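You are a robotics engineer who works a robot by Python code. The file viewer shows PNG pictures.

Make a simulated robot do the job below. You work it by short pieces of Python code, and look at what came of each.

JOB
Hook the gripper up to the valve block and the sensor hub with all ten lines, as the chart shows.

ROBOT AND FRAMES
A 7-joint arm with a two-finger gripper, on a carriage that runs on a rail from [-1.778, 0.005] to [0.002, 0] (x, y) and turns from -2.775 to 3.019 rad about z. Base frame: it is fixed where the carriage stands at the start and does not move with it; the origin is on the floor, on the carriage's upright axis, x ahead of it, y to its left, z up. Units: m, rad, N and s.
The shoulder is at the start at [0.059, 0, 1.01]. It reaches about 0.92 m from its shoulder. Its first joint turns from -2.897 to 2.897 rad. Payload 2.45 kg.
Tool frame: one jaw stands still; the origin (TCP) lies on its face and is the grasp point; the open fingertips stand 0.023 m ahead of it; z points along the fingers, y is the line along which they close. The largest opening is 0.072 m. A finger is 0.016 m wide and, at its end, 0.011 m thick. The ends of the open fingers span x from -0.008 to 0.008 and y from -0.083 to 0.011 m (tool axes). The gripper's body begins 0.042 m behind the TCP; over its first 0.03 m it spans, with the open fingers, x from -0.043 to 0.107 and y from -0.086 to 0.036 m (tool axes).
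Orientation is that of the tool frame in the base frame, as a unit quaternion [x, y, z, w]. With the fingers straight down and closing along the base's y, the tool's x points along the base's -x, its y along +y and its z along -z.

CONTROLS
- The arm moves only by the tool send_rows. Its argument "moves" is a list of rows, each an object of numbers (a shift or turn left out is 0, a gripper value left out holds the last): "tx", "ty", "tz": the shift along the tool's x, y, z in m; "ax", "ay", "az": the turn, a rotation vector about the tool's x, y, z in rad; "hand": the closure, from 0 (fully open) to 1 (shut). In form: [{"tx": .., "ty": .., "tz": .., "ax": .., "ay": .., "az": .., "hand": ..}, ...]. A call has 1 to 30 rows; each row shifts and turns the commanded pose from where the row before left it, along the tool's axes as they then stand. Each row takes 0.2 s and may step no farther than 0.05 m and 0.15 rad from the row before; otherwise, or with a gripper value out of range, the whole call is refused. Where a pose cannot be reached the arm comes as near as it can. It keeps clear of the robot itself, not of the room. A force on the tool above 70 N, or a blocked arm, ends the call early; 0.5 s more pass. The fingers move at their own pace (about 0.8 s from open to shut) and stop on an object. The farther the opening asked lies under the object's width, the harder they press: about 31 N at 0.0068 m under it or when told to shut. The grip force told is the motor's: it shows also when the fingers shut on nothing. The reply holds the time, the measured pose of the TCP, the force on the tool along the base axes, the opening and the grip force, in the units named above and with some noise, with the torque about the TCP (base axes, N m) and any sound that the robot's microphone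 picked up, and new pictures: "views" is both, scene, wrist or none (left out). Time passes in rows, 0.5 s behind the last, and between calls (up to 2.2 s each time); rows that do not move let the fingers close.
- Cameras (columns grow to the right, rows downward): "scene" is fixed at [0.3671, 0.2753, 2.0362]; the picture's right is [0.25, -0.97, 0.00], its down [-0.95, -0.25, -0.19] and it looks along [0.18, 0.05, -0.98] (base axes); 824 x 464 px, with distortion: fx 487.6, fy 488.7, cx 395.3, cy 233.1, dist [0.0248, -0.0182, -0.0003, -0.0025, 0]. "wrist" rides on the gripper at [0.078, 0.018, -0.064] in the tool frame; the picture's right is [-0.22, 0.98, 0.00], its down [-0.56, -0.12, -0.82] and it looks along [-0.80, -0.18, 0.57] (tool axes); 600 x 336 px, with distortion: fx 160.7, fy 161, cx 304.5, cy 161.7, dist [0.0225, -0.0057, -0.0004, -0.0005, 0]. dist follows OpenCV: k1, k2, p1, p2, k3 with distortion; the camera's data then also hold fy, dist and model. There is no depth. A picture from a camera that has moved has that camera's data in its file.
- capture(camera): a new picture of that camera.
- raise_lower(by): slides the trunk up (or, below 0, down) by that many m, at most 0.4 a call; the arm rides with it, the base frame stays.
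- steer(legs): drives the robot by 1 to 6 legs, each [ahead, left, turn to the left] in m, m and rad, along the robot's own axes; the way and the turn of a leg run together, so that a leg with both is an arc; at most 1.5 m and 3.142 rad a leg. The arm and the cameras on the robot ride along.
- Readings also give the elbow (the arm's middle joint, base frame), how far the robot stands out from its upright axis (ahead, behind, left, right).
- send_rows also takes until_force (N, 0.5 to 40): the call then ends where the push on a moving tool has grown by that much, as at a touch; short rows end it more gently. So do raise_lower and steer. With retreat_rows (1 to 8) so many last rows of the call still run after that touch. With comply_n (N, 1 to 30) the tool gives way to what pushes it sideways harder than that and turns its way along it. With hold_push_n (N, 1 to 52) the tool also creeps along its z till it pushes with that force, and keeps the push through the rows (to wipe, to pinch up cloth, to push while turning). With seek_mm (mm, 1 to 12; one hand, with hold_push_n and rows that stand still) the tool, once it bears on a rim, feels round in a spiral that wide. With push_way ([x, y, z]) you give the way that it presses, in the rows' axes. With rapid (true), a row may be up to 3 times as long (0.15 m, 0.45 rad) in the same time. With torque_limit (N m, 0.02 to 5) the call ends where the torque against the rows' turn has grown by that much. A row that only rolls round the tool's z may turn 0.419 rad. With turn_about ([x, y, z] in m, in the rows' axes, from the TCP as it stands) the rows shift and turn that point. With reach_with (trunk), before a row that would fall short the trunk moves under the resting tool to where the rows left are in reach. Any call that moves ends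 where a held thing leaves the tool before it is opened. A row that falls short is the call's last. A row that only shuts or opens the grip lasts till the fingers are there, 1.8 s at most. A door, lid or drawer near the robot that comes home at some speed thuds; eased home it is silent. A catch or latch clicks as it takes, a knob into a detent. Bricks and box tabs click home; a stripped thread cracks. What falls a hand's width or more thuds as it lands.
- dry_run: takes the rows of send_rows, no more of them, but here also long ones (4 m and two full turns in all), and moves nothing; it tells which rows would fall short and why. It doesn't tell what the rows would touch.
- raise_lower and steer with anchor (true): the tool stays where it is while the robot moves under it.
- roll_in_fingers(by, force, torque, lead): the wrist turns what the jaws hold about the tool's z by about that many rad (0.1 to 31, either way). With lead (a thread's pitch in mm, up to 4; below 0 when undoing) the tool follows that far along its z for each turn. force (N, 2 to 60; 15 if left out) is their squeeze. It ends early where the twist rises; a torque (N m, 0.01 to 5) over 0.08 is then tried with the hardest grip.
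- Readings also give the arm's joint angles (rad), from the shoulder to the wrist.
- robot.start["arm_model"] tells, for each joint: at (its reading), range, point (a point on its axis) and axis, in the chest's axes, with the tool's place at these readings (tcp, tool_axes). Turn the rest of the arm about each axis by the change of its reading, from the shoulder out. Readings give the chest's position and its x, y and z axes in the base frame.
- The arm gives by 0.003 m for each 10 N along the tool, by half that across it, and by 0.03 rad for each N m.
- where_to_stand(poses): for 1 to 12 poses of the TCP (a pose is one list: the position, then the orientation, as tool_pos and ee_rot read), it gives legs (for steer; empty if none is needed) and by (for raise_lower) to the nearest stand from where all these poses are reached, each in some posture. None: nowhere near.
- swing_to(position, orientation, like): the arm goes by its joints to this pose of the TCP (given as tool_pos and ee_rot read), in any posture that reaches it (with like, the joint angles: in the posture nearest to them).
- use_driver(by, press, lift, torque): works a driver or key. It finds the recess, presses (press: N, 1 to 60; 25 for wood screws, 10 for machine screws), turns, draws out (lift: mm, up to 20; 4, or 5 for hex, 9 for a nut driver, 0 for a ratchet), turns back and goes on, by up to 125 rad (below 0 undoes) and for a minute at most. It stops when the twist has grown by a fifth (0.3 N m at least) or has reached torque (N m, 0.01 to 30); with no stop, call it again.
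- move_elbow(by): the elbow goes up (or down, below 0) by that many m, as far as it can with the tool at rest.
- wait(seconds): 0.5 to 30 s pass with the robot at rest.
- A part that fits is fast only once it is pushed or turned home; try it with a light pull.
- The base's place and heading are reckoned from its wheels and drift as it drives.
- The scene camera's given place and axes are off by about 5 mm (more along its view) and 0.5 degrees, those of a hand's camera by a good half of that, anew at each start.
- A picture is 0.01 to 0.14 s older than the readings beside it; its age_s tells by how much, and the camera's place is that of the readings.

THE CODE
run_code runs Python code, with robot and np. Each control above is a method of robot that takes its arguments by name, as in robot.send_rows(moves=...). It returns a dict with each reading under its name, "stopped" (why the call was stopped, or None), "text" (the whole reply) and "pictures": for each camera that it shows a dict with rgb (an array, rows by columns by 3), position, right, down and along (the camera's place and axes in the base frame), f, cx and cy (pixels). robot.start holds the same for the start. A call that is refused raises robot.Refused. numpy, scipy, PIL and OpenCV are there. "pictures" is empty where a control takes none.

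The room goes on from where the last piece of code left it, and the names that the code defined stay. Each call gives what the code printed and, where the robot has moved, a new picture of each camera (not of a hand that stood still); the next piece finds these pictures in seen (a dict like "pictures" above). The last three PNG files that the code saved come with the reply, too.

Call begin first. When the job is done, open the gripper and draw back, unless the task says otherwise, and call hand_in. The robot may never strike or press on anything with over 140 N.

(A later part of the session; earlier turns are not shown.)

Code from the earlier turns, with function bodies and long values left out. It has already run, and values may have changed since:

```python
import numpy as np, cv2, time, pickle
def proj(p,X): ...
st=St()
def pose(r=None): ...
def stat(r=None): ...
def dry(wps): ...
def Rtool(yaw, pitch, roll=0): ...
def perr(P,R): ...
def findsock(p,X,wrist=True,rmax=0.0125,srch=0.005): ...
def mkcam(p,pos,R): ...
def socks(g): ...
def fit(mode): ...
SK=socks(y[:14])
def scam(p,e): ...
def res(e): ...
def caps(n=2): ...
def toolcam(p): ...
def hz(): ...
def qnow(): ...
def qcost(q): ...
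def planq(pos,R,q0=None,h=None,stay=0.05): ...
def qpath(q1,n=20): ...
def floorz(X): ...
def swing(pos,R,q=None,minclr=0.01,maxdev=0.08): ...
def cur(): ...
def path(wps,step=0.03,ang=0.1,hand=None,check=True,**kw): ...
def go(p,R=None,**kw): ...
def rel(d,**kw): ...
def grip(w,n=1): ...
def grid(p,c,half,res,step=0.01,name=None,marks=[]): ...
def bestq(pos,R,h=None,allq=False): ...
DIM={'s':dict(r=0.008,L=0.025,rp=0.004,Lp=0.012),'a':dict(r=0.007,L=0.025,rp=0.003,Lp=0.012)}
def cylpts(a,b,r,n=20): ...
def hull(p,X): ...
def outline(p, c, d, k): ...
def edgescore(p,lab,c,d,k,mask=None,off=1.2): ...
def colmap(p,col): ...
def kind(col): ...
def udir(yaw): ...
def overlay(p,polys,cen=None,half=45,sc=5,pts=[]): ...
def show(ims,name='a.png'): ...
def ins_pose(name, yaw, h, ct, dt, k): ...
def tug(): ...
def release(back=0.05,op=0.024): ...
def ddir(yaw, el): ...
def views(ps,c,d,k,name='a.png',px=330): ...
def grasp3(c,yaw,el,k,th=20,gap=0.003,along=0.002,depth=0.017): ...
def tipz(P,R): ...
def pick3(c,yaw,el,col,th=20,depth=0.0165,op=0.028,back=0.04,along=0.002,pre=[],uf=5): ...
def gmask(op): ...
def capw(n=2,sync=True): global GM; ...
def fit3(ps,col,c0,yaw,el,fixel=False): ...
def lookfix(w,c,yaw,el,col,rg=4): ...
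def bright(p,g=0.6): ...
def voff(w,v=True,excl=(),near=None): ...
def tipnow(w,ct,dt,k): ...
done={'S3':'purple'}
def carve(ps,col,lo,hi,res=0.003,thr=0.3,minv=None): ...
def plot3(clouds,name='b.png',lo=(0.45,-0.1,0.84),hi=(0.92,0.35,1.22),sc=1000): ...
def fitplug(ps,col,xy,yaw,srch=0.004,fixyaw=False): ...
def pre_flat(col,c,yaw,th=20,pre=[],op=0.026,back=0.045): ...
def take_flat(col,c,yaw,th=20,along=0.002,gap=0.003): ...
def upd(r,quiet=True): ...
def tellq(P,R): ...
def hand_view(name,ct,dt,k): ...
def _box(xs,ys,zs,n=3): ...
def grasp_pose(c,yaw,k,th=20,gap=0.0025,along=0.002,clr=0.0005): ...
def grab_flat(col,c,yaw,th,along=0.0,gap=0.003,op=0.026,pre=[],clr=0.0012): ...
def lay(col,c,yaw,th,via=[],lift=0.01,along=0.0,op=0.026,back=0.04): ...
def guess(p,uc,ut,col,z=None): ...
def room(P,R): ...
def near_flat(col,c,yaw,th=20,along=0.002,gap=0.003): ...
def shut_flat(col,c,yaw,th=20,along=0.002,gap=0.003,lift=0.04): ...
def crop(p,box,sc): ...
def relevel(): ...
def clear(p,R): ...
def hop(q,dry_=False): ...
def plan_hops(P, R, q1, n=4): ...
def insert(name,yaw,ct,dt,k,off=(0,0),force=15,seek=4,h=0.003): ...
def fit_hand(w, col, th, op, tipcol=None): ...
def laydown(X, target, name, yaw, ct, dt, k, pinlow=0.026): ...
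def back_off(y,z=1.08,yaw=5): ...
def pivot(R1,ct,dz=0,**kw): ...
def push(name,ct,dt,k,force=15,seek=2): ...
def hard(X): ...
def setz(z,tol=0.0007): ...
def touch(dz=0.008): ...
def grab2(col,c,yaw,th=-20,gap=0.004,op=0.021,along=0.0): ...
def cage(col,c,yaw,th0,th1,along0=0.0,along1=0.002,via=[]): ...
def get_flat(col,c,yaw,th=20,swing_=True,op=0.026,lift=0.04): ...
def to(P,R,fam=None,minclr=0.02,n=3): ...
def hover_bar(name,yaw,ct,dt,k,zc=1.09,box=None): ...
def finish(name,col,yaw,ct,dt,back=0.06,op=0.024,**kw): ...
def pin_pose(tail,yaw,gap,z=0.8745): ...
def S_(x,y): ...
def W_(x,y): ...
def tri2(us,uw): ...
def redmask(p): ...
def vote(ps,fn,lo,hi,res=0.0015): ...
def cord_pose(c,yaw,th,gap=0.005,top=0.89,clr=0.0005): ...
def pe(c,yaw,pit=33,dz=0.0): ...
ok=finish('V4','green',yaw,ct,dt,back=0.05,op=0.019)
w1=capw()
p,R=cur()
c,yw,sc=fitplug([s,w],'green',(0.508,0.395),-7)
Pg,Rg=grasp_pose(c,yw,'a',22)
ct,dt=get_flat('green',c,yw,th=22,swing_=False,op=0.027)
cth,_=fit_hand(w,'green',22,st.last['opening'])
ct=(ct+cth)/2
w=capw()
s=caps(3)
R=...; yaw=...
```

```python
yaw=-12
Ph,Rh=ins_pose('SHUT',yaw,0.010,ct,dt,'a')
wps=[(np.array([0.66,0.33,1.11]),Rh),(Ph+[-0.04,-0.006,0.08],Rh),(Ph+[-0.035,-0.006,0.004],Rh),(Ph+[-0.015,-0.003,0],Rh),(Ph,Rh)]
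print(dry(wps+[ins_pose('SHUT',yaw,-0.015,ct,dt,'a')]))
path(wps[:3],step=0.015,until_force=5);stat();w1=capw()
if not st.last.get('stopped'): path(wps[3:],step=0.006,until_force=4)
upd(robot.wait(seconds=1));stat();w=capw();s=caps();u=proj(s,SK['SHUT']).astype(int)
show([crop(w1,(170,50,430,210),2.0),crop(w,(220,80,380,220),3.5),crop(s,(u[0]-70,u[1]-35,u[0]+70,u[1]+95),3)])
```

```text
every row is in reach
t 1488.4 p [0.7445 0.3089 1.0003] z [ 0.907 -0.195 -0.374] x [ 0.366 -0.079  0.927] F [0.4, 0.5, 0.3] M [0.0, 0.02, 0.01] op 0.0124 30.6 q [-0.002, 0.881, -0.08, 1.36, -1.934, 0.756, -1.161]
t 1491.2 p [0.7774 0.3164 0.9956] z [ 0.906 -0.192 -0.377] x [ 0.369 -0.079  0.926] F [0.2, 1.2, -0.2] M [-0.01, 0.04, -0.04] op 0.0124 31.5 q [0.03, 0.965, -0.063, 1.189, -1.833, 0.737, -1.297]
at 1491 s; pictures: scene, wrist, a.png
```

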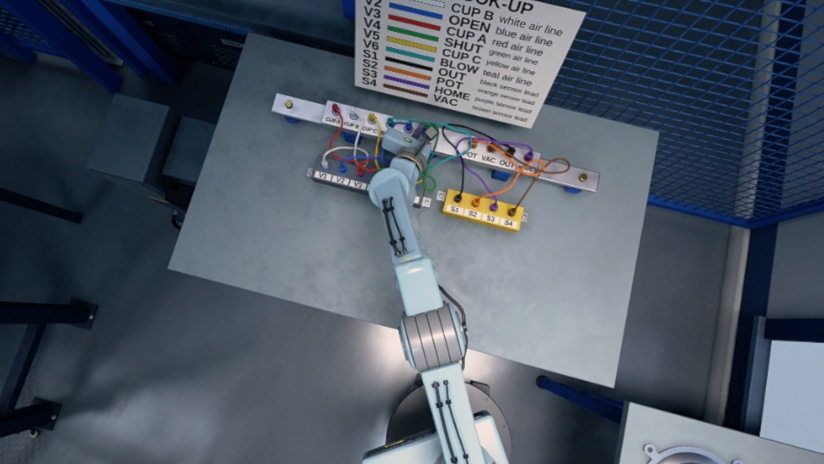

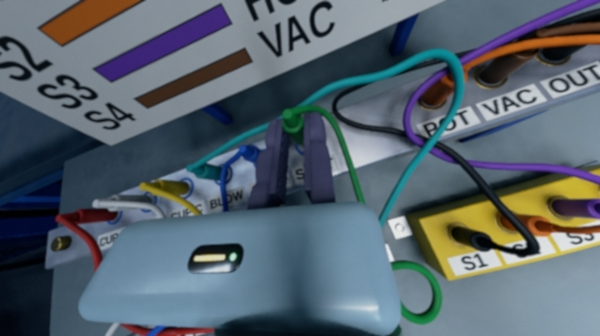

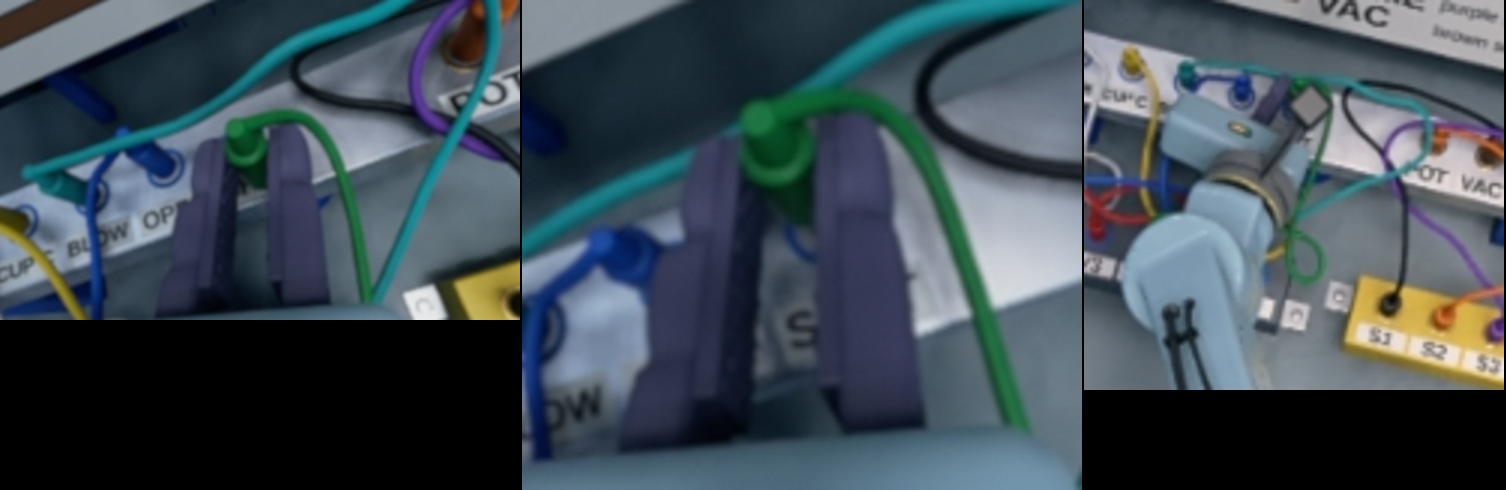

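```python
ok=finish('SHUT','green',yaw,ct,dt,back=0.05,op=0.02);w1=capw()
if ok:
    p,R=cur();path([(p+[-0.02,0.0,0.05],R),((0.62,0.33,1.09),Rtool(-10,22))],step=0.015,until_force=5)
upd(robot.wait(seconds=2));stat();w=capw();s=caps(3);print(len(done),done)
show([crop(w1,(200,40,400,180),3.2),crop(s,(310,95,590,245),3)])
```

```text
seen: []
  err [0.  1.5 0.4] F [-0.3, 1.1, 0.4]
  STOP: stopped in row 5: it sank and bears again, or is held from two sides; the c
   ['mean force: [-0.13, -0.08, 7.31]', 'the tool went since the first touch: [0.0001, -0.0028, -0.0079]']
  pin from [0.2 2.  3.5] to [ 1.1 -0.6 -8.6] lean 1.2
  NOT SEATED
t 1498.1 p [0.7795 0.3149 0.9767] z [ 0.916 -0.176 -0.362] x [ 0.352 -0.084  0.932] F [-1.3, -0.5, 2.7] M [-0.02, 0.16, 0.03] op 0.0124 31.0 q [0.033, 0.991, -0.066, 1.206, -1.927, 0.721, -1.18]
t 1500.1 p [0.7795 0.3149 0.9767] z [ 0.915 -0.174 -0.363] x [ 0.353 -0.086  0.932] F [-0.7, -1.5, 2.5] M [0.02, 0.14, -0.01] op 0.0124 30.6 q [0.033, 0.991, -0.066, 1.206, -1.927, 0.721, -1.178]
19 {'S3': 'purple', 'HOME': 'purple', 'S1': 'black', 'OUT': 'black', 'V3': 'red', 'CUPA': 'red', 'V5': 'yellow', 'CUPC': 'yellow', 'V1': 'white', 'CUPB': 'white', 'V6': 'teal', 'BLOW': 'teal', 'S4': 'brown', 'VAC': 'brown', 'S2': 'orange', 'POT': 'orange', 'V2': 'blue', 'OPEN': 'blue', 'V4': 'green'}
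at 1500 s; pictures: scene, wrist, a.png
```

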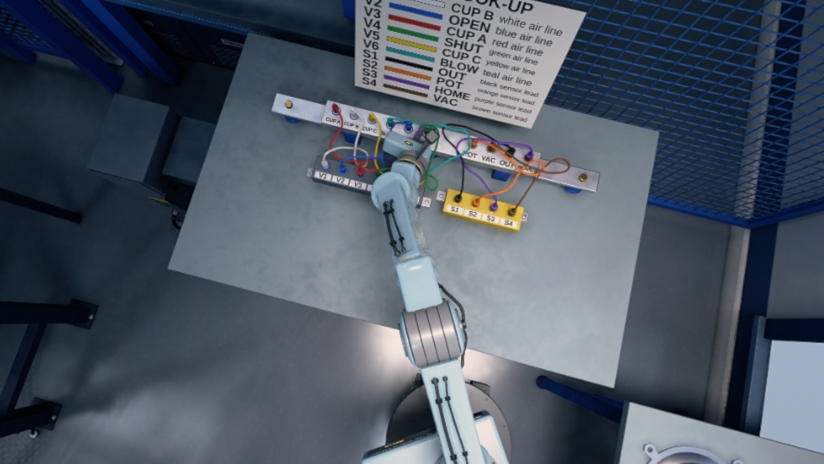

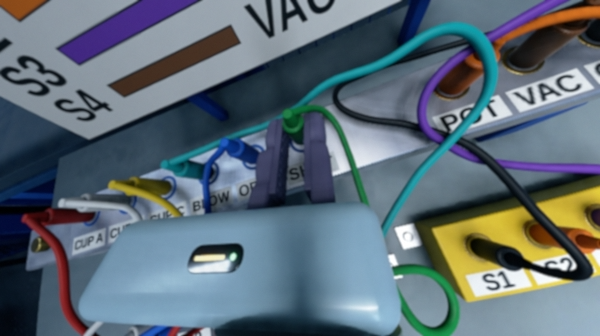

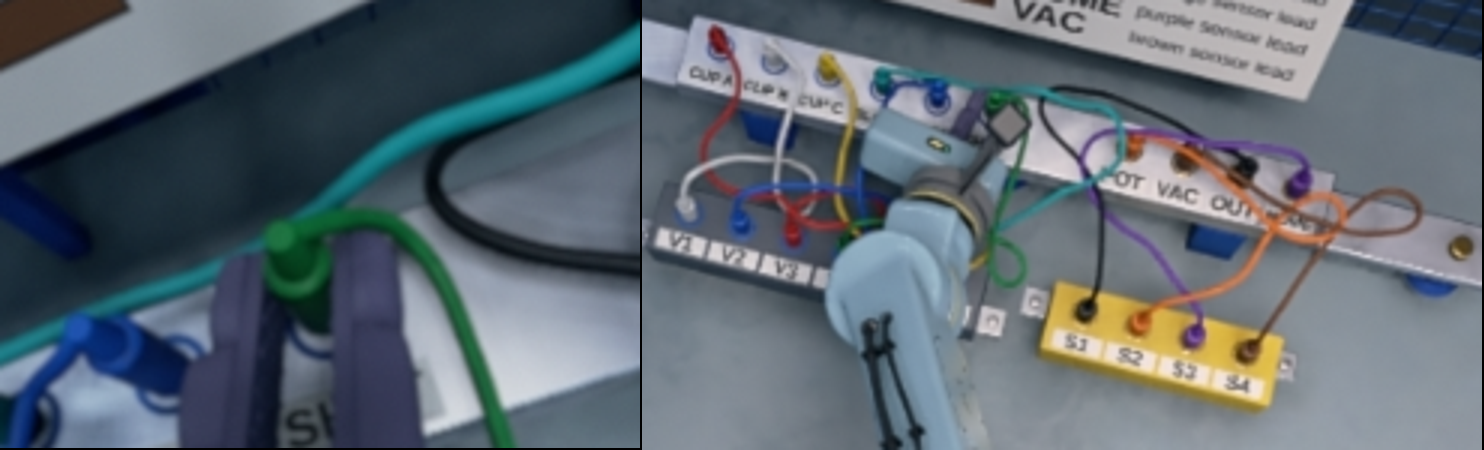

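```python
p,R=cur();cw=p+R@ct;print(cw,cw-SK['SHUT'])
for pit in (22,28,34):
    R2=Rtool(-12,pit);t=np.radians(pit);P=cw-R2@ct;print(pit,P,room(P-[0,0,0.004],R2),tipz(P-[0,0,0.004],R2))
```

```text
[0.7988 0.3176 0.9656] [ 0.0007 -0.0008  0.0156]
22 [0.78   0.3153 0.9772] {'cam': (0.122, [0.763, 0.305, 1.072]), 'body': (0.052, [0.765, 0.406, 1.002]), 'wrist': (0.014, [0.682, 0.322, 0.966])} 0.9571207591380264
28 [0.7812 0.315  0.979 ] {'cam': (0.121, [0.768, 0.283, 1.071]), 'body': (0.045, [0.763, 0.407, 0.995]), 'wrist': (0.026, [0.684, 0.321, 0.978])} 0.9571101722038908
34 [0.7827 0.3147 0.9806] {'cam': (0.123, [0.77, 0.284, 1.073]), 'body': (0.05, [0.767, 0.406, 1.0]), 'wrist': (0.038, [0.686, 0.321, 0.99])} 0.9571491671816372
at 1500 s; pictures: none, as the robot has not moved
```

```python
capw(1);p,R=cur()
grip(0.017);rel(R[:,1]*0.002);w=capw(1);stat()
ct0=w['tR'].T@(cw-w['tp']);print(ct0)
R2=Rtool(-12,33)
pivot(R2,ct0,dz=0.001,step=0.004,until_force=4);w1=capw();stat()
cw2=np.array([SK['SHUT'][0],SK['SHUT'][1],cw[2]])
ct2=w1['tR'].T@(cw2-w1['tp']);print(ct2)
go(cur()[0]+R2[:,1]*(ct2[1]+0.0068),R2);grip(0);w=capw();stat()
ct2=w['tR'].T@(cw2-w['tp']);dt2=w['tR'].T@np.array([0,0,-1.]);print(ct2,dt2)
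show([crop(w1,(230,80,370,200),4),crop(w,(230,80,370,200),4)])
```

```text
t 1501.4 p [0.7788 0.3126 0.975 ] z [ 0.914 -0.171 -0.369] x [ 0.359 -0.086  0.929] F [-1.0, 0.1, 1.9] M [0.01, 0.09, 0.01] op 0.0162 0.4 q [0.035, 0.986, -0.066, 1.213, -1.929, 0.719, -1.176]
[-0.0021 -0.0074  0.0209]
t 1503.1 p [0.7822 0.3126 0.9795] z [ 0.823 -0.175 -0.54 ] x [ 0.528 -0.113  0.842] F [-1.9, 1.0, 0.1] M [0.02, 0.02, 0.02] op 0.0162 0.0 q [0.126, 0.986, 0.089, 1.096, -1.559, 0.744, -1.655]
[-0.004  -0.0089  0.0196]
t 1504.6 p [0.7827 0.3143 0.9803] z [ 0.819 -0.176 -0.545] x [ 0.534 -0.113  0.838] F [-2.2, 1.9, 2.0] M [0.05, -0.06, 0.0] op 0.0125 30.9 q [0.127, 0.991, 0.098, 1.08, -1.543, 0.754, -1.684]
[-0.0042 -0.0064  0.0196] [-0.8379 -0.0012  0.5458]
at 1505 s; pictures: scene, wrist, a.png
```

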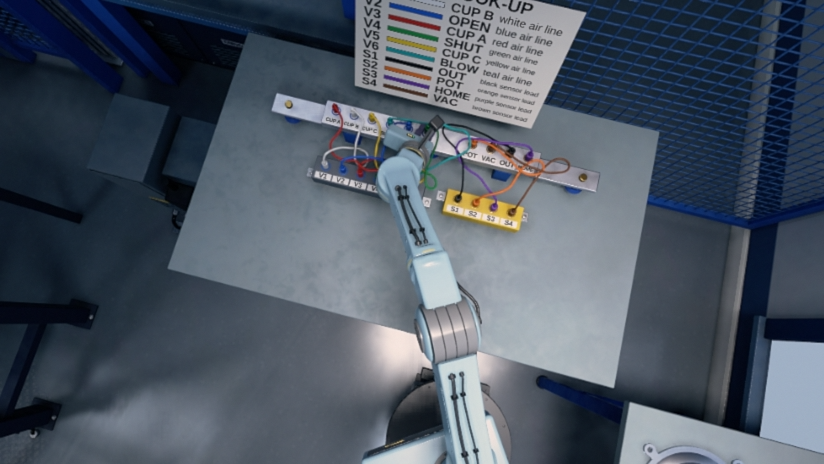

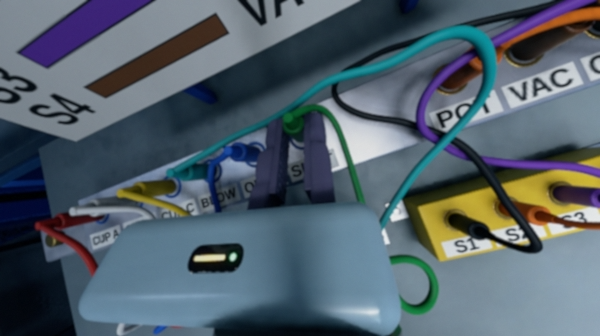

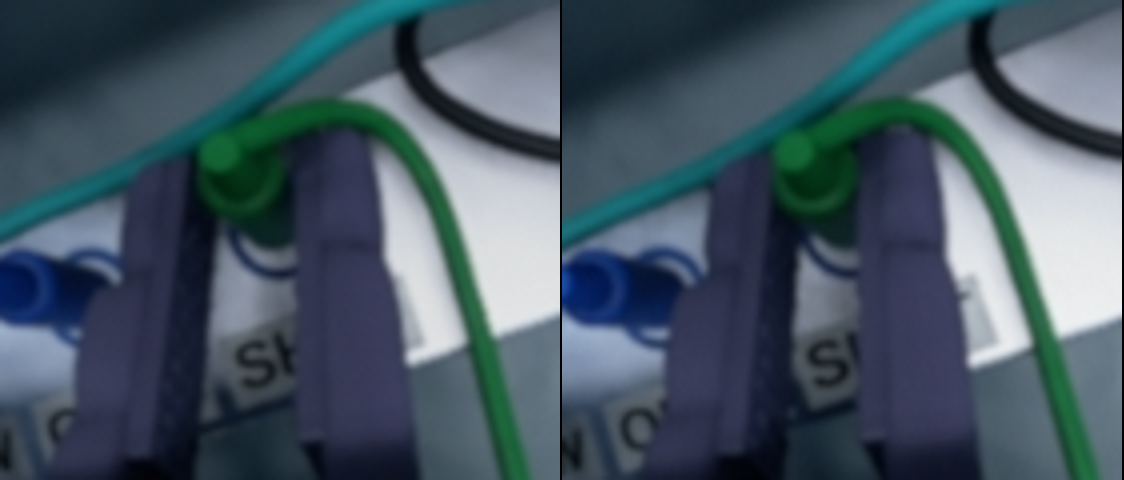

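```python
ok=push('SHUT',ct2,dt2,'a');stat();print(ok)
w=capw();show([crop(w,(230,80,370,200),4)])
```

```text
STOP: stopped in row 5: it sank and bears again, or is held from two sides; the c
  >> heard: snap
   ['mean force: [-1.69, 1.1, 7.86]', 'moment: [0.0, -0.01, 0.05]', 'the tool went since the first touch: [-0.0016, 0.0003, -0.0048]']
  pin [ -0.1  -0.3 -12. ] lean 2.6
t 1521.8 p [0.7812 0.3145 0.9761] z [ 0.843 -0.176 -0.508] x [ 0.496 -0.111  0.861] F [-2.2, 0.0, 2.6] M [0.0, -0.01, 0.05] op 0.0125 31.3 q [0.08, 0.99, 0.009, 1.119, -1.585, 0.703, -1.548]
True
at 1522 s; pictures: scene, wrist, a.png
```

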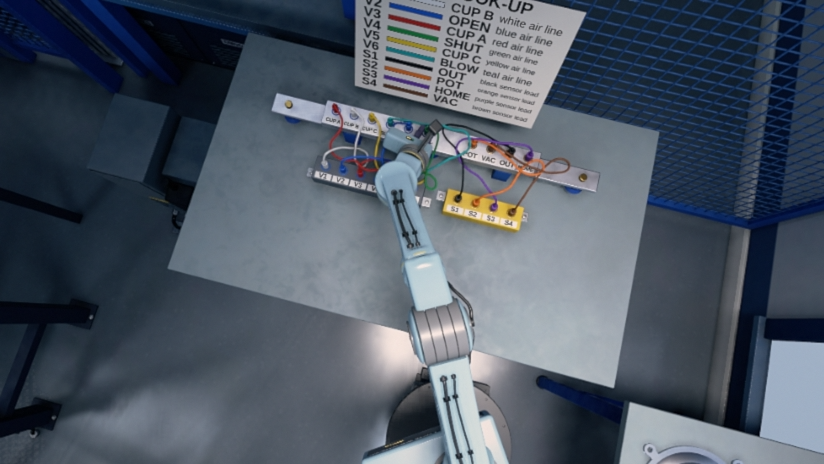

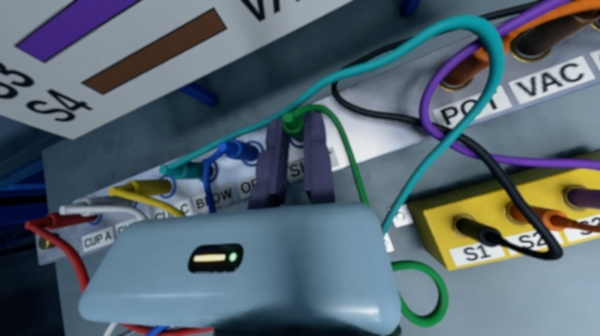

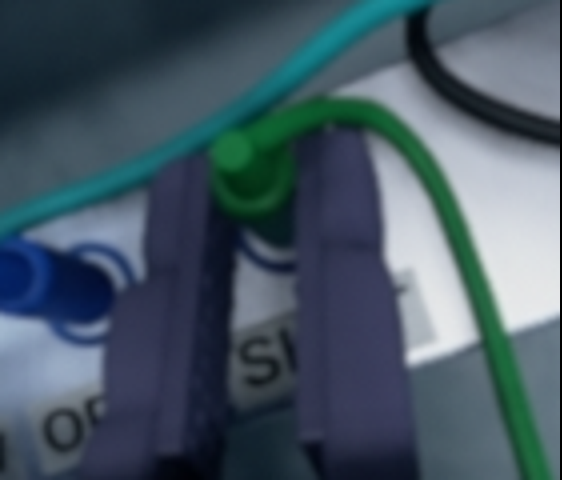

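```python
if tug():
    release(0.05,0.02);done['SHUT']='green';w1=capw()
    p,R=cur();path([(p+[-0.02,0.0,0.05],R),((0.62,0.33,1.10),Rtool(-10,22)),((0.56,0.30,1.05),Rtool(-10,15))],step=0.015,until_force=5)
    upd(robot.wait(seconds=2));stat();w=capw();s=caps(3)
    import pickle;print(len(done))
    show([crop(w1,(170,30,400,180),2.6),crop(s,(300,90,590,245),3)])
```

```text
tug: rose 0.2 F [-2.3, -2.1, 0.8] NOT HELD
at 1523 s; pictures: scene, wrist
```

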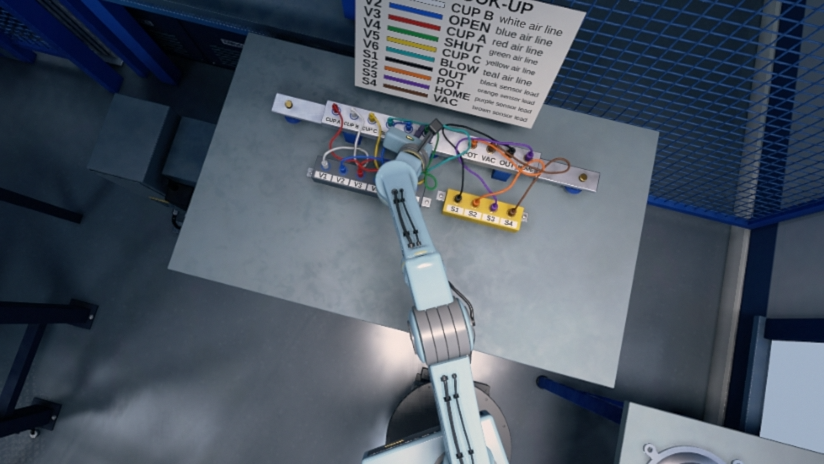

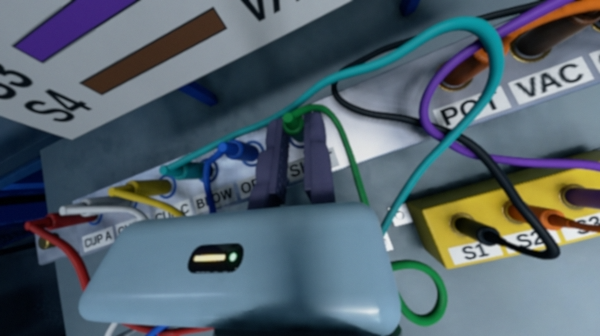

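```python
z_start=pose()[0][2]
for i in range(6):
    r=upd(robot.wait(seconds=0.8));p,R=pose();F=np.array(r['wrist_force']);print(round((p[2]-z_start)*1e3,2),F,r['wrist_torque'] if 'wrist_torque' in r else '')
    if F[2]<-2.5 or p[2]-z_start>0.0015: break
    pc,Rc=cur();go(pc+[0,0,0.0008],Rc,step=0.0004,until_force=4,check=False)
stat()
```

```text
0.0 [-3.  -0.8  0.6] 
0.9 [-2.7 -0.8 -3. ] 
t 1525.7 p [0.7817 0.315  0.9772] z [ 0.839 -0.177 -0.514] x [ 0.503 -0.11   0.858] F [-2.7, -0.8, -3.0] M [-0.04, 0.23, 0.01] op 0.0125 30.4 q [0.086, 0.986, 0.016, 1.117, -1.569, 0.707, -1.571]
at 1526 s; pictures: scene, wrist
```

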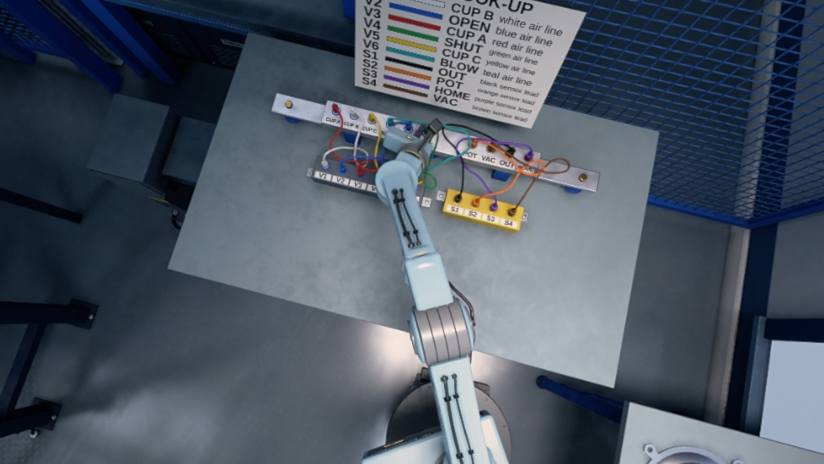

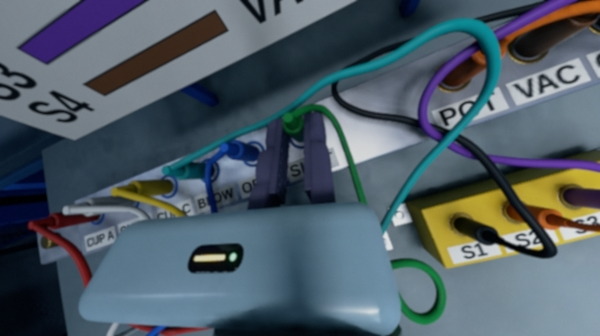

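```python
p,R=cur();r=go(p-[0,0,0.005],R,step=0.0007,until_force=12,check=False);stat()
print([l for l in r['text'].split('\n') if 'heard' in l or 'sound' in l]);w=capw();print((tipnow(w,ct2,dt2,'a')-SK['SHUT'])*1e3)
release(0.05,0.02);done['SHUT']='green';w1=capw()
p,R=cur();path([(p+[-0.02,0.0,0.05],R),((0.62,0.33,1.10),Rtool(-10,22)),((0.56,0.30,1.05),Rtool(-10,15))],step=0.015,until_force=5)
upd(robot.wait(seconds=2));stat();w=capw();s=caps(3);print(len(done))
show([crop(w1,(170,30,400,180),2.6),crop(s,(300,90,590,245),3)])
```

```text
t 1527.5 p [0.7813 0.3149 0.9772] z [ 0.845 -0.177 -0.505] x [ 0.492 -0.112  0.863] F [-0.4, 0.3, 2.6] M [0.01, -0.02, 0.01] op 0.0125 31.1 q [0.08, 0.986, 0.007, 1.122, -1.585, 0.7, -1.545]
[]
[ -0.2095  -0.3078 -10.607 ]
t 1542.0 p [0.5628 0.2975 1.0517] z [ 0.95  -0.172 -0.262] x [ 0.258 -0.044  0.965] F [0.6, -0.3, 0.0] M [0.0, 0.01, 0.03] op 0.0194 0.1 q [-0.253, 0.52, -0.148, 2.014, -2.278, 1.065, -0.826]
20
at 1542 s; pictures: scene, wrist, a.png
```

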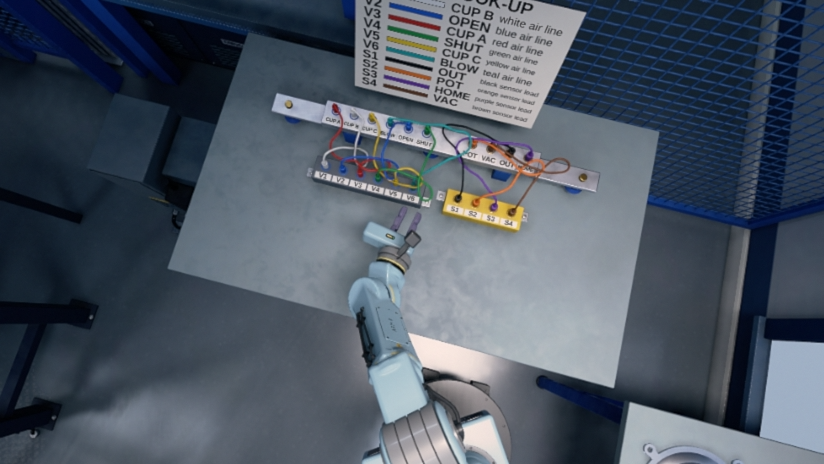

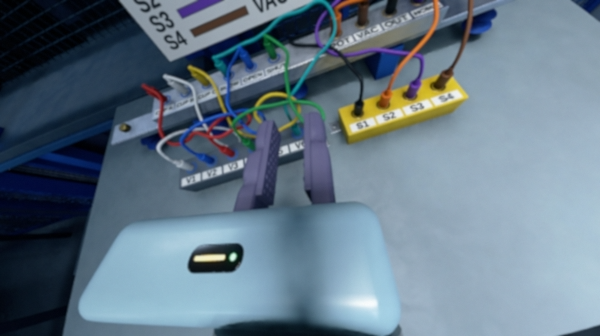

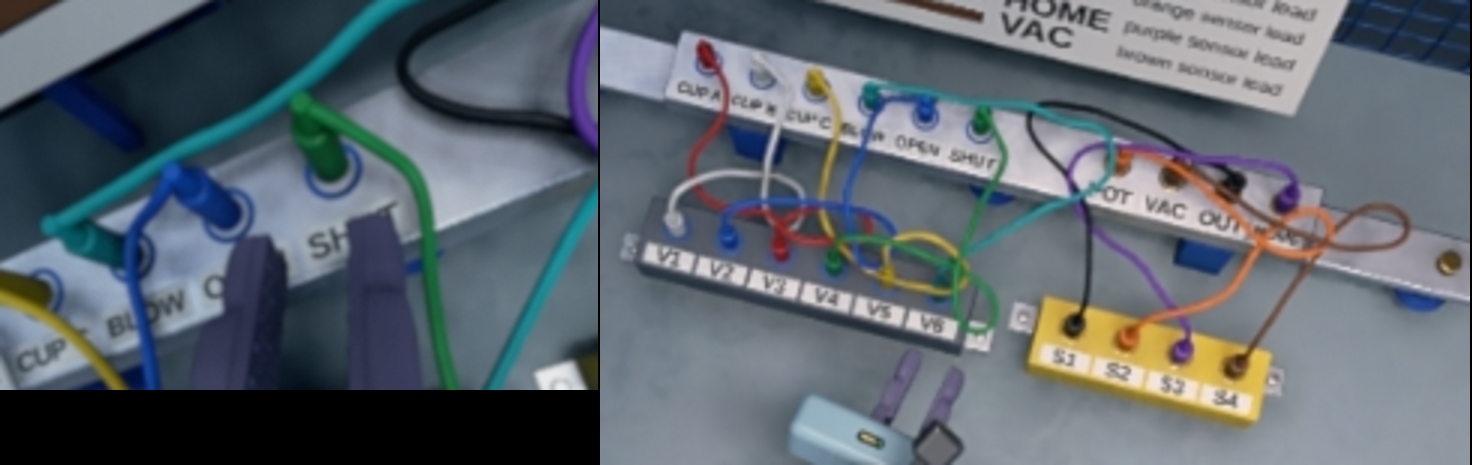

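```python
R2=Rtool(-12,33);ct2=np.array([-0.002,-0.0063,0.0196]);dt2=R2.T@np.array([0,0,-1.])
cw=SK['SHUT']+[0,0,0.0125];Pc=cw-R2@ct2;Po=Pc+R2[:,1]*0.003
wps=[(np.array([0.62,0.32,1.10]),R2),(Po-R2[:,2]*0.05+[-0.02,0,0.05],R2),(Po-R2[:,2]*0.04,R2)]
path(wps,step=0.02,until_force=5);w1=capw();stat()
show([crop(w1,(200,40,400,180),4)])
```

```text
t 1552.5 p [0.7468 0.3206 0.9961] z [ 0.821 -0.171 -0.544] x [ 0.533 -0.111  0.839] F [0.2, 1.0, 0.4] M [0.0, 0.02, -0.01] op 0.0194 0.1 q [0.024, 0.89, -0.044, 1.243, -1.491, 0.691, -1.574]
at 1552 s; pictures: scene, wrist, a.png
```

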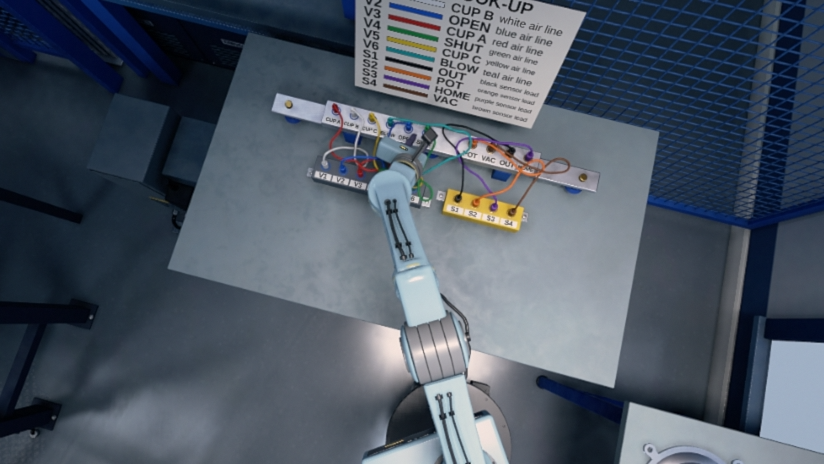

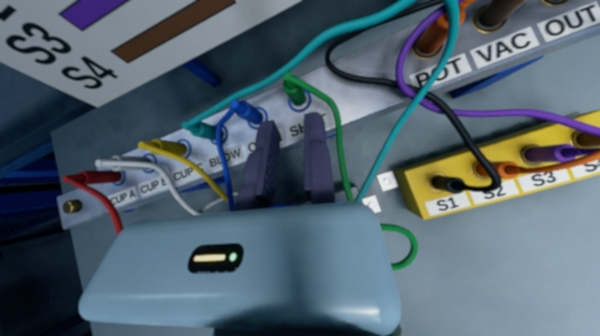

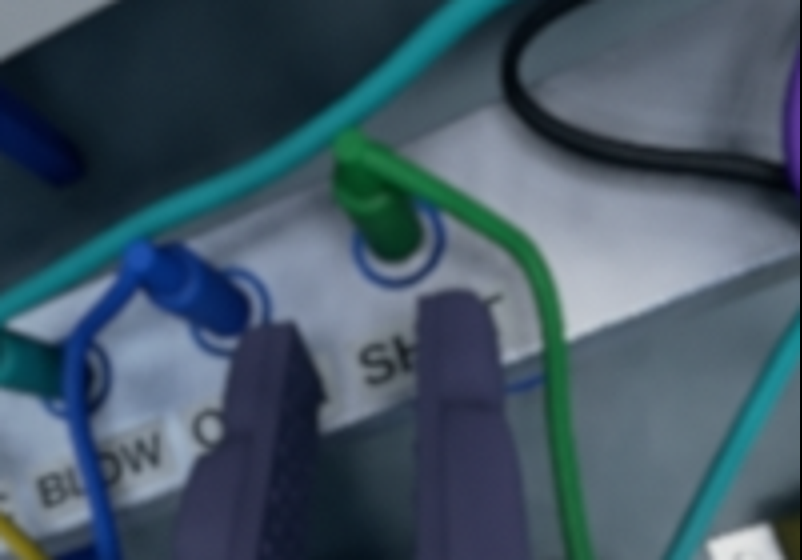

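```python
def seat(ps,name,rng=np.arange(-0.004,0.0061,0.00025)):
    col=done[name];k=kind(col);d=np.array([0,0,-1.]);labs=[colmap(p,col) for p in ps]
    L=DIM[k]['L'];best=[]
    for dz in rng:
        sc=0
        for p,l in zip(ps,labs):
            sc+=max(edgescore(p,l,SK[name]+[0,dy,L/2+dz],d,k,p.get('mask')) for dy in (-0.001,-0.0005,0,0.0005,0.001))
        best.append(sc/len(ps))
    i=int(np.argmax(best));return round(rng[i]*1e3,2),round(best[i],2)
for n in ('SHUT','OPEN','CUPC'): print(n,seat([w1],n))
ims=[]
for n in ('SHUT','OPEN'): ims+=views([w1],SK[n]+[0,0,0.01225],np.array([0,0,-1.]),'a',None)
path([(Po,R2)],step=0.005,until_force=4);w=capw();stat()
show(ims+[crop(w,(230,80,370,200),3)])
```

```text
SHUT (np.float64(5.0), 0.47)
OPEN (np.float64(0.0), 0.49)
CUPC (np.float64(0.5), 0.47)
t 1554.8 p [0.7808 0.314  0.9744] z [ 0.821 -0.173 -0.544] x [ 0.533 -0.11   0.839] F [-1.7, 0.8, 1.5] M [0.0, -0.02, 0.02] op 0.0194 0.0 q [0.073, 0.99, -0.021, 1.1, -1.449, 0.679, -1.656]
at 1555 s; pictures: scene, wrist, a.png
```

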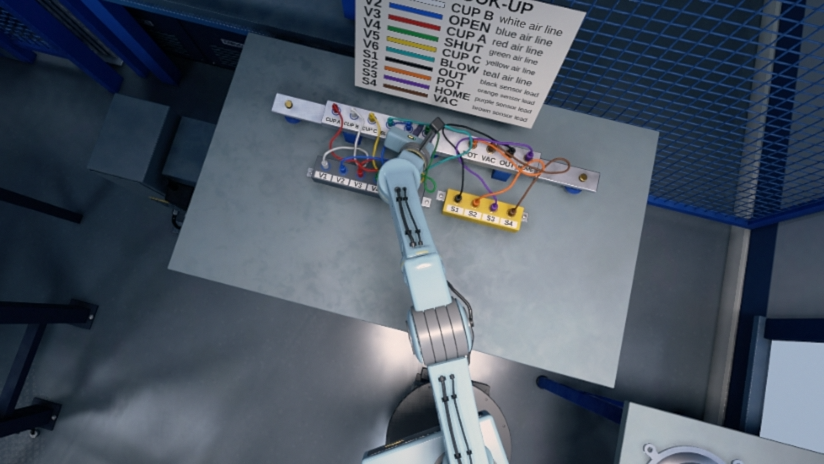

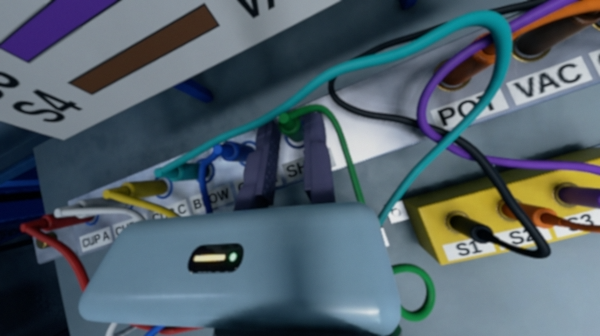

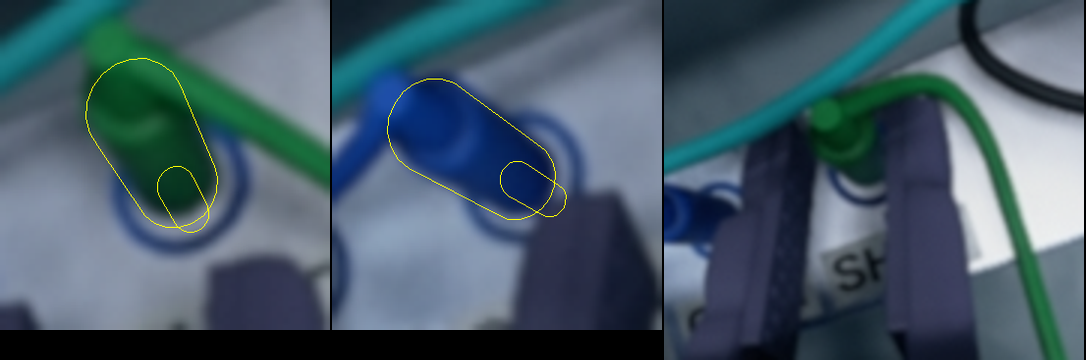

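```python
p,R=cur();go(p+[0,0,0.003],R,step=0.002);w=capw()
ctn=w['tR'].T@(cw-w['tp']);print(ctn)
go(cur()[0]+R2[:,1]*(ctn[1]+0.0068),R2);grip(0);w=capw();stat();z0=w['tp'][2]
ct2=w['tR'].T@(cw-w['tp']);dt2=w['tR'].T@np.array([0,0,-1.])
ok=push('SHUT',ct2,dt2,'a');stat();print(ok,(pose()[0][2]-z0)*1e3)
w=capw();show([crop(w,(230,80,370,200),4)])
```

```text
[-0.0039 -0.0104  0.0212]
t 1557.0 p [0.7821 0.3156 0.9775] z [ 0.817 -0.184 -0.547] x [ 0.534 -0.118  0.837] F [-0.7, 0.3, -0.1] M [0.01, -0.03, 0.0] op 0.0124 30.9 q [0.073, 0.993, -0.016, 1.077, -1.431, 0.703, -1.686]
   ['mean force: [-0.64, -1.04, 7.9]', 'moment: [-0.22, 0.02, -0.17]', 'the tool went since the first touch: [-0.0018, 0.0, -0.0026]']
  pin [  0.7  -0.8 -12.3] lean 3.4
t 1573.9 p [0.7808 0.3143 0.9758] z [ 0.85  -0.174 -0.498] x [ 0.483 -0.122  0.867] F [-0.2, -7.1, 8.5] M [-0.22, 0.02, -0.17] op 0.0124 31.4 q [0.023, 0.993, -0.112, 1.126, -1.492, 0.635, -1.511]
False -1.2690578129206376
at 1574 s; pictures: scene, wrist, a.png
```

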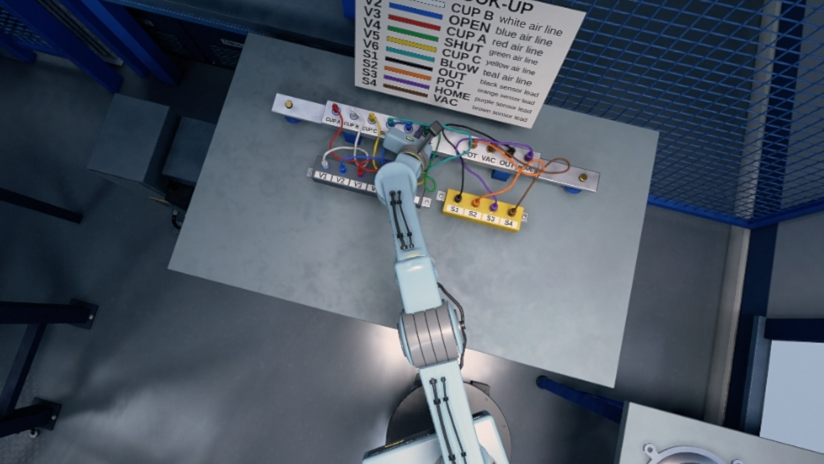

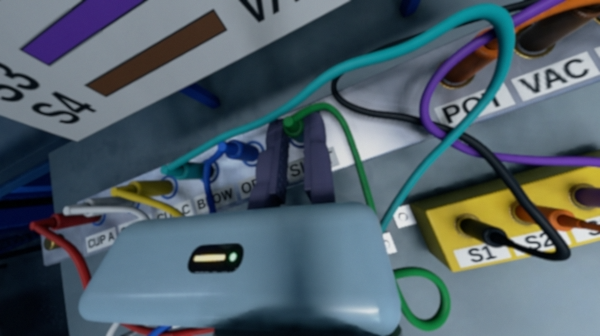

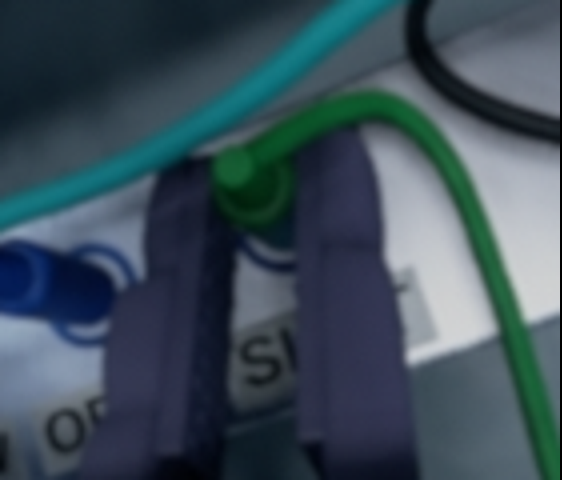

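```python
wbefore=w1
grip(0.02);p,R=pose();st.cmd=None;capw(1)
path([(Po+[0,0,0.003],R2),(Po-R2[:,2]*0.04,R2)],step=0.008);upd(robot.wait(seconds=2));w=capw(3);stat()
for n in ('SHUT','OPEN','CUPC'): print(n,seat([w],n))
ims=[]
for ww in (wbefore,w):
  for n in ('SHUT','OPEN'): ims+=views([ww],SK[n]+[0,0,0.01225],np.array([0,0,-1.]),'a',None)
show(ims)
```

```text
t 1579.0 p [0.7476 0.3232 0.993 ] z [ 0.818 -0.163 -0.551] x [ 0.537 -0.122  0.834] F [-0.8, -1.4, 0.3] M [0.03, 0.02, 0.02] op 0.0197 0.3 q [0.007, 0.897, -0.077, 1.237, -1.445, 0.656, -1.573]
SHUT (np.float64(-0.5), 0.48)
OPEN (np.float64(-1.75), 0.52)
CUPC (np.float64(0.0), 0.39)
at 1579 s; pictures: scene, wrist, a.png
```

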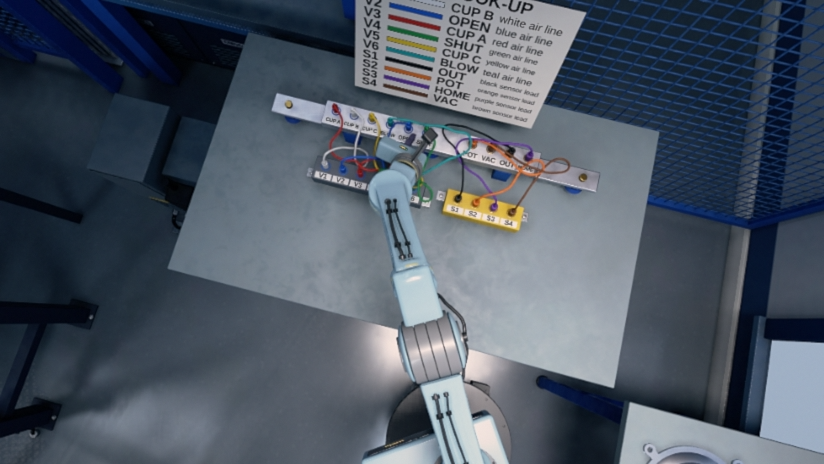

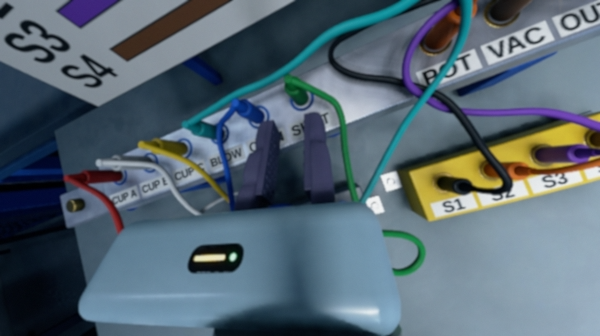

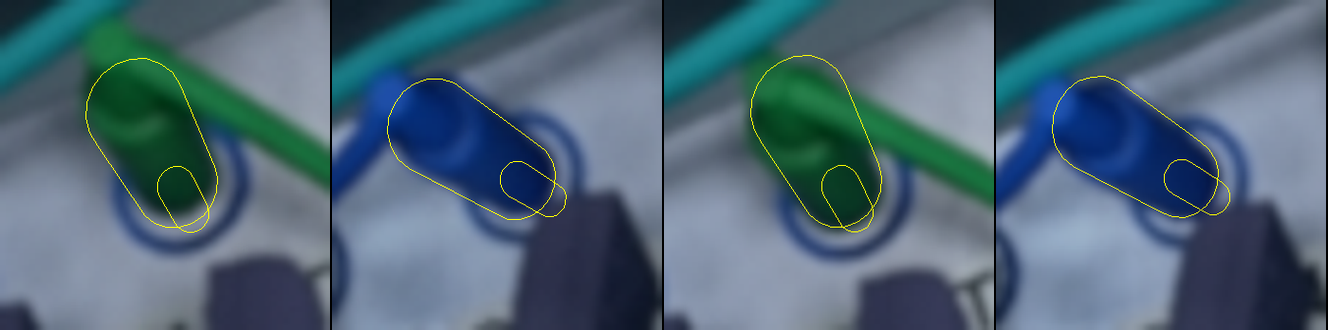

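```python
path([(Po+[0,0,0.002],R2)],step=0.005,until_force=4);w=capw()
ctn=w['tR'].T@(cw-w['tp']);print(ctn)
go(cur()[0]+R2[:,1]*(ctn[1]+0.0068),R2);grip(0);w=capw();stat();z0=w['tp'][2];wa=w
dt2=w['tR'].T@np.array([0,0,-1.])
r=upd(robot.send_rows(moves=[{}]*12,hold_push_n=16,push_way=[float(v) for v in dt2]));st.cmd=None
print(r['text']);w=capw();print((w['tp'][2]-z0)*1e3)
show([crop(wa,(230,80,370,200),4),crop(w,(230,80,370,200),4)])
```

```text
[-0.0036 -0.0085  0.0199]
t 1582.3 p [0.7826 0.3147 0.9786] z [ 0.821 -0.175 -0.543] x [ 0.531 -0.118  0.839] F [0.0, 1.4, 1.8] M [0.02, -0.08, 0.02] op 0.0124 31.2 q [0.058, 0.993, -0.052, 1.082, -1.396, 0.672, -1.679]
t: 1585.1
tool_pos: [0.7821, 0.3147, 0.9782]
ee_rot: [0.87, -0.093, 0.482, 0.047]
wrist_force: [-0.3, -0.9, 17.4]
mean force: [0.11, 0.35, 14.36]
moment: [0.04, -0.32, 0.01]
opening: 0.0124
grip_force: 30.8
joint angles: [0.049, 0.993, -0.072, 1.094, -1.419, 0.653, -1.635]
elbow: [0.3599, 0.2103, 1.1973]
joints allow a turn about the tool's z of: [6.109, -1.222]
trunk travel left (down, up): [-0.493, 0.097]
robot x, y, heading: [0.001, 0.0001, 0.572]
stands out: [0.866, 1.732, 1.186, 0.223]
chest position: [-0.0006, -0.0008, 1.0093]
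chest axes: [[0.8395, 0.5433, 0.0012], [-0.5433, 0.8395, -0.0002], [-0.0011, -0.0005, 1.0]]
-0.4129181809018334
at 1585 s; pictures: scene, wrist, a.png
```

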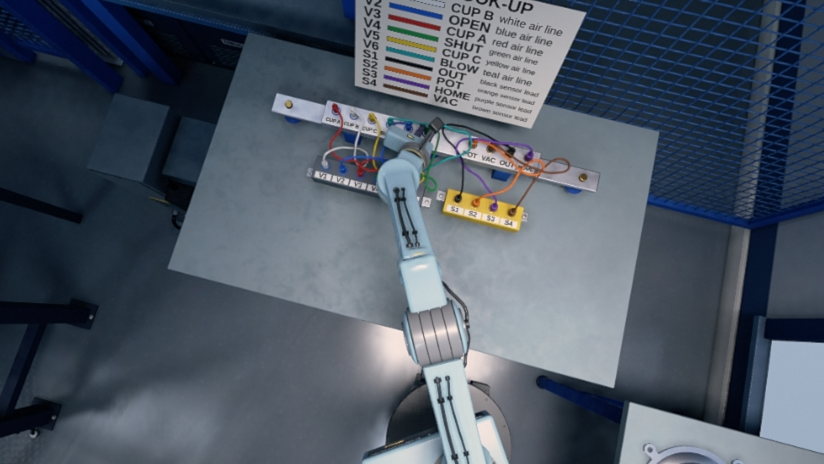

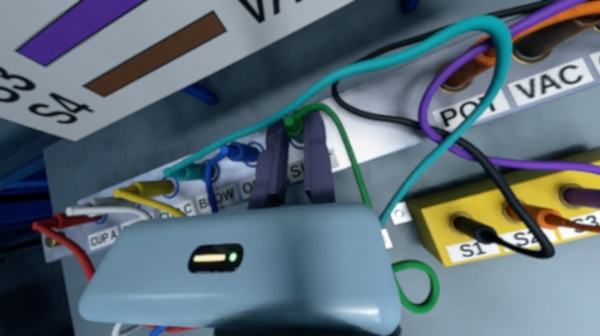

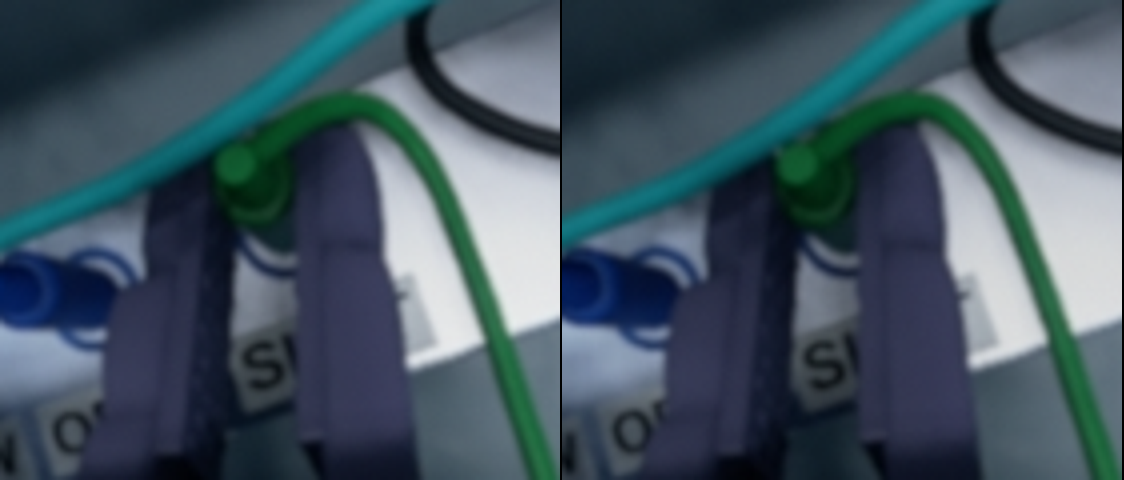

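```python
def meas():
    r=robot.send_rows(moves=[{}]*4);upd(r)
    F=np.array(eval([l for l in r['text'].split('\n') if l.startswith('mean force')][0].split(':')[1]))
    M=[l for l in r['text'].split('\n') if l.startswith('moment')][0]
    return np.array(r['tool_pos']),F,M
def stepz(dz):
    R=pose()[1];d=R.T@np.array([0,0,dz]);r=robot.send_rows(moves=[dict(tx=float(d[0]),ty=float(d[1]),tz=float(d[2]))]);upd(r);st.cmd=None
p0,F,M=meas();print(0,F,M)
for i in range(30):
    stepz(0.001 if F[2]>4 else 0.0005)
    p,F,M=meas();print(i,((p-p0)*1e3).round(1),F,M)
    if F[2]<-4.8 or p[2]-p0[2]>0.004: break
```

```text
0 [ 0.3  -0.67 16.94] moment: [0.04, -0.34, -0.01]
0 [0.  0.1 0. ] [ 0.52 -0.24 15.01] moment: [-0.02, -0.34, 0.02]
1 [0.1 0.1 0. ] [ 0.3   0.75 11.13] moment: [0.07, -0.28, -0.03]
2 [0.1 0.1 0. ] [-0.12  0.97 11.51] moment: [0.04, -0.23, -0.02]
3 [0.1 0.1 0. ] [-0.27  0.91  9.78] moment: [0.05, -0.2, -0.03]
4 [0.2 0.1 0.1] [-0.12  1.08  8.49] moment: [0.04, -0.22, 0.03]
5 [0.2 0.1 0.1] [0.01 0.89 7.06] moment: [0.05, -0.19, -0.03]
6 [0.3 0.1 0.1] [-0.02  0.84  5.28] moment: [0.06, -0.15, 0.0]
7 [0.3 0.1 0.2] [-0.03  1.11  3.8 ] moment: [0.03, -0.19, -0.01]
8 [0.3 0.1 0.2] [-0.02  1.19  3.96] moment: [0.04, -0.16, 0.02]
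9 [0.4 0.1 0.2] [0.09 1.74 2.3 ] moment: [0.05, -0.14, 0.04]
10 [0.4 0.1 0.2] [-0.26  2.3   2.28] moment: [0.07, -0.12, 0.06]
11 [0.4 0.2 0.2] [-0.15  0.93  2.51] moment: [0.02, -0.13, 0.02]
12 [0.5 0.1 0.3] [-0.41  2.43  0.44] moment: [0.11, -0.09, 0.02]
13 [0.5 0.1 0.3] [-0.52  2.75  0.36] moment: [0.02, -0.11, -0.01]
14 [0.9 0.4 0.5] [-0.87  1.11 -2.46] moment: [-0.02, 0.02, -0.01]
15 [1.  0.4 0.6] [-1.57  0.31 -6.69] moment: [0.01, 0.12, 0.0]
at 1606 s; pictures: scene, wrist
```

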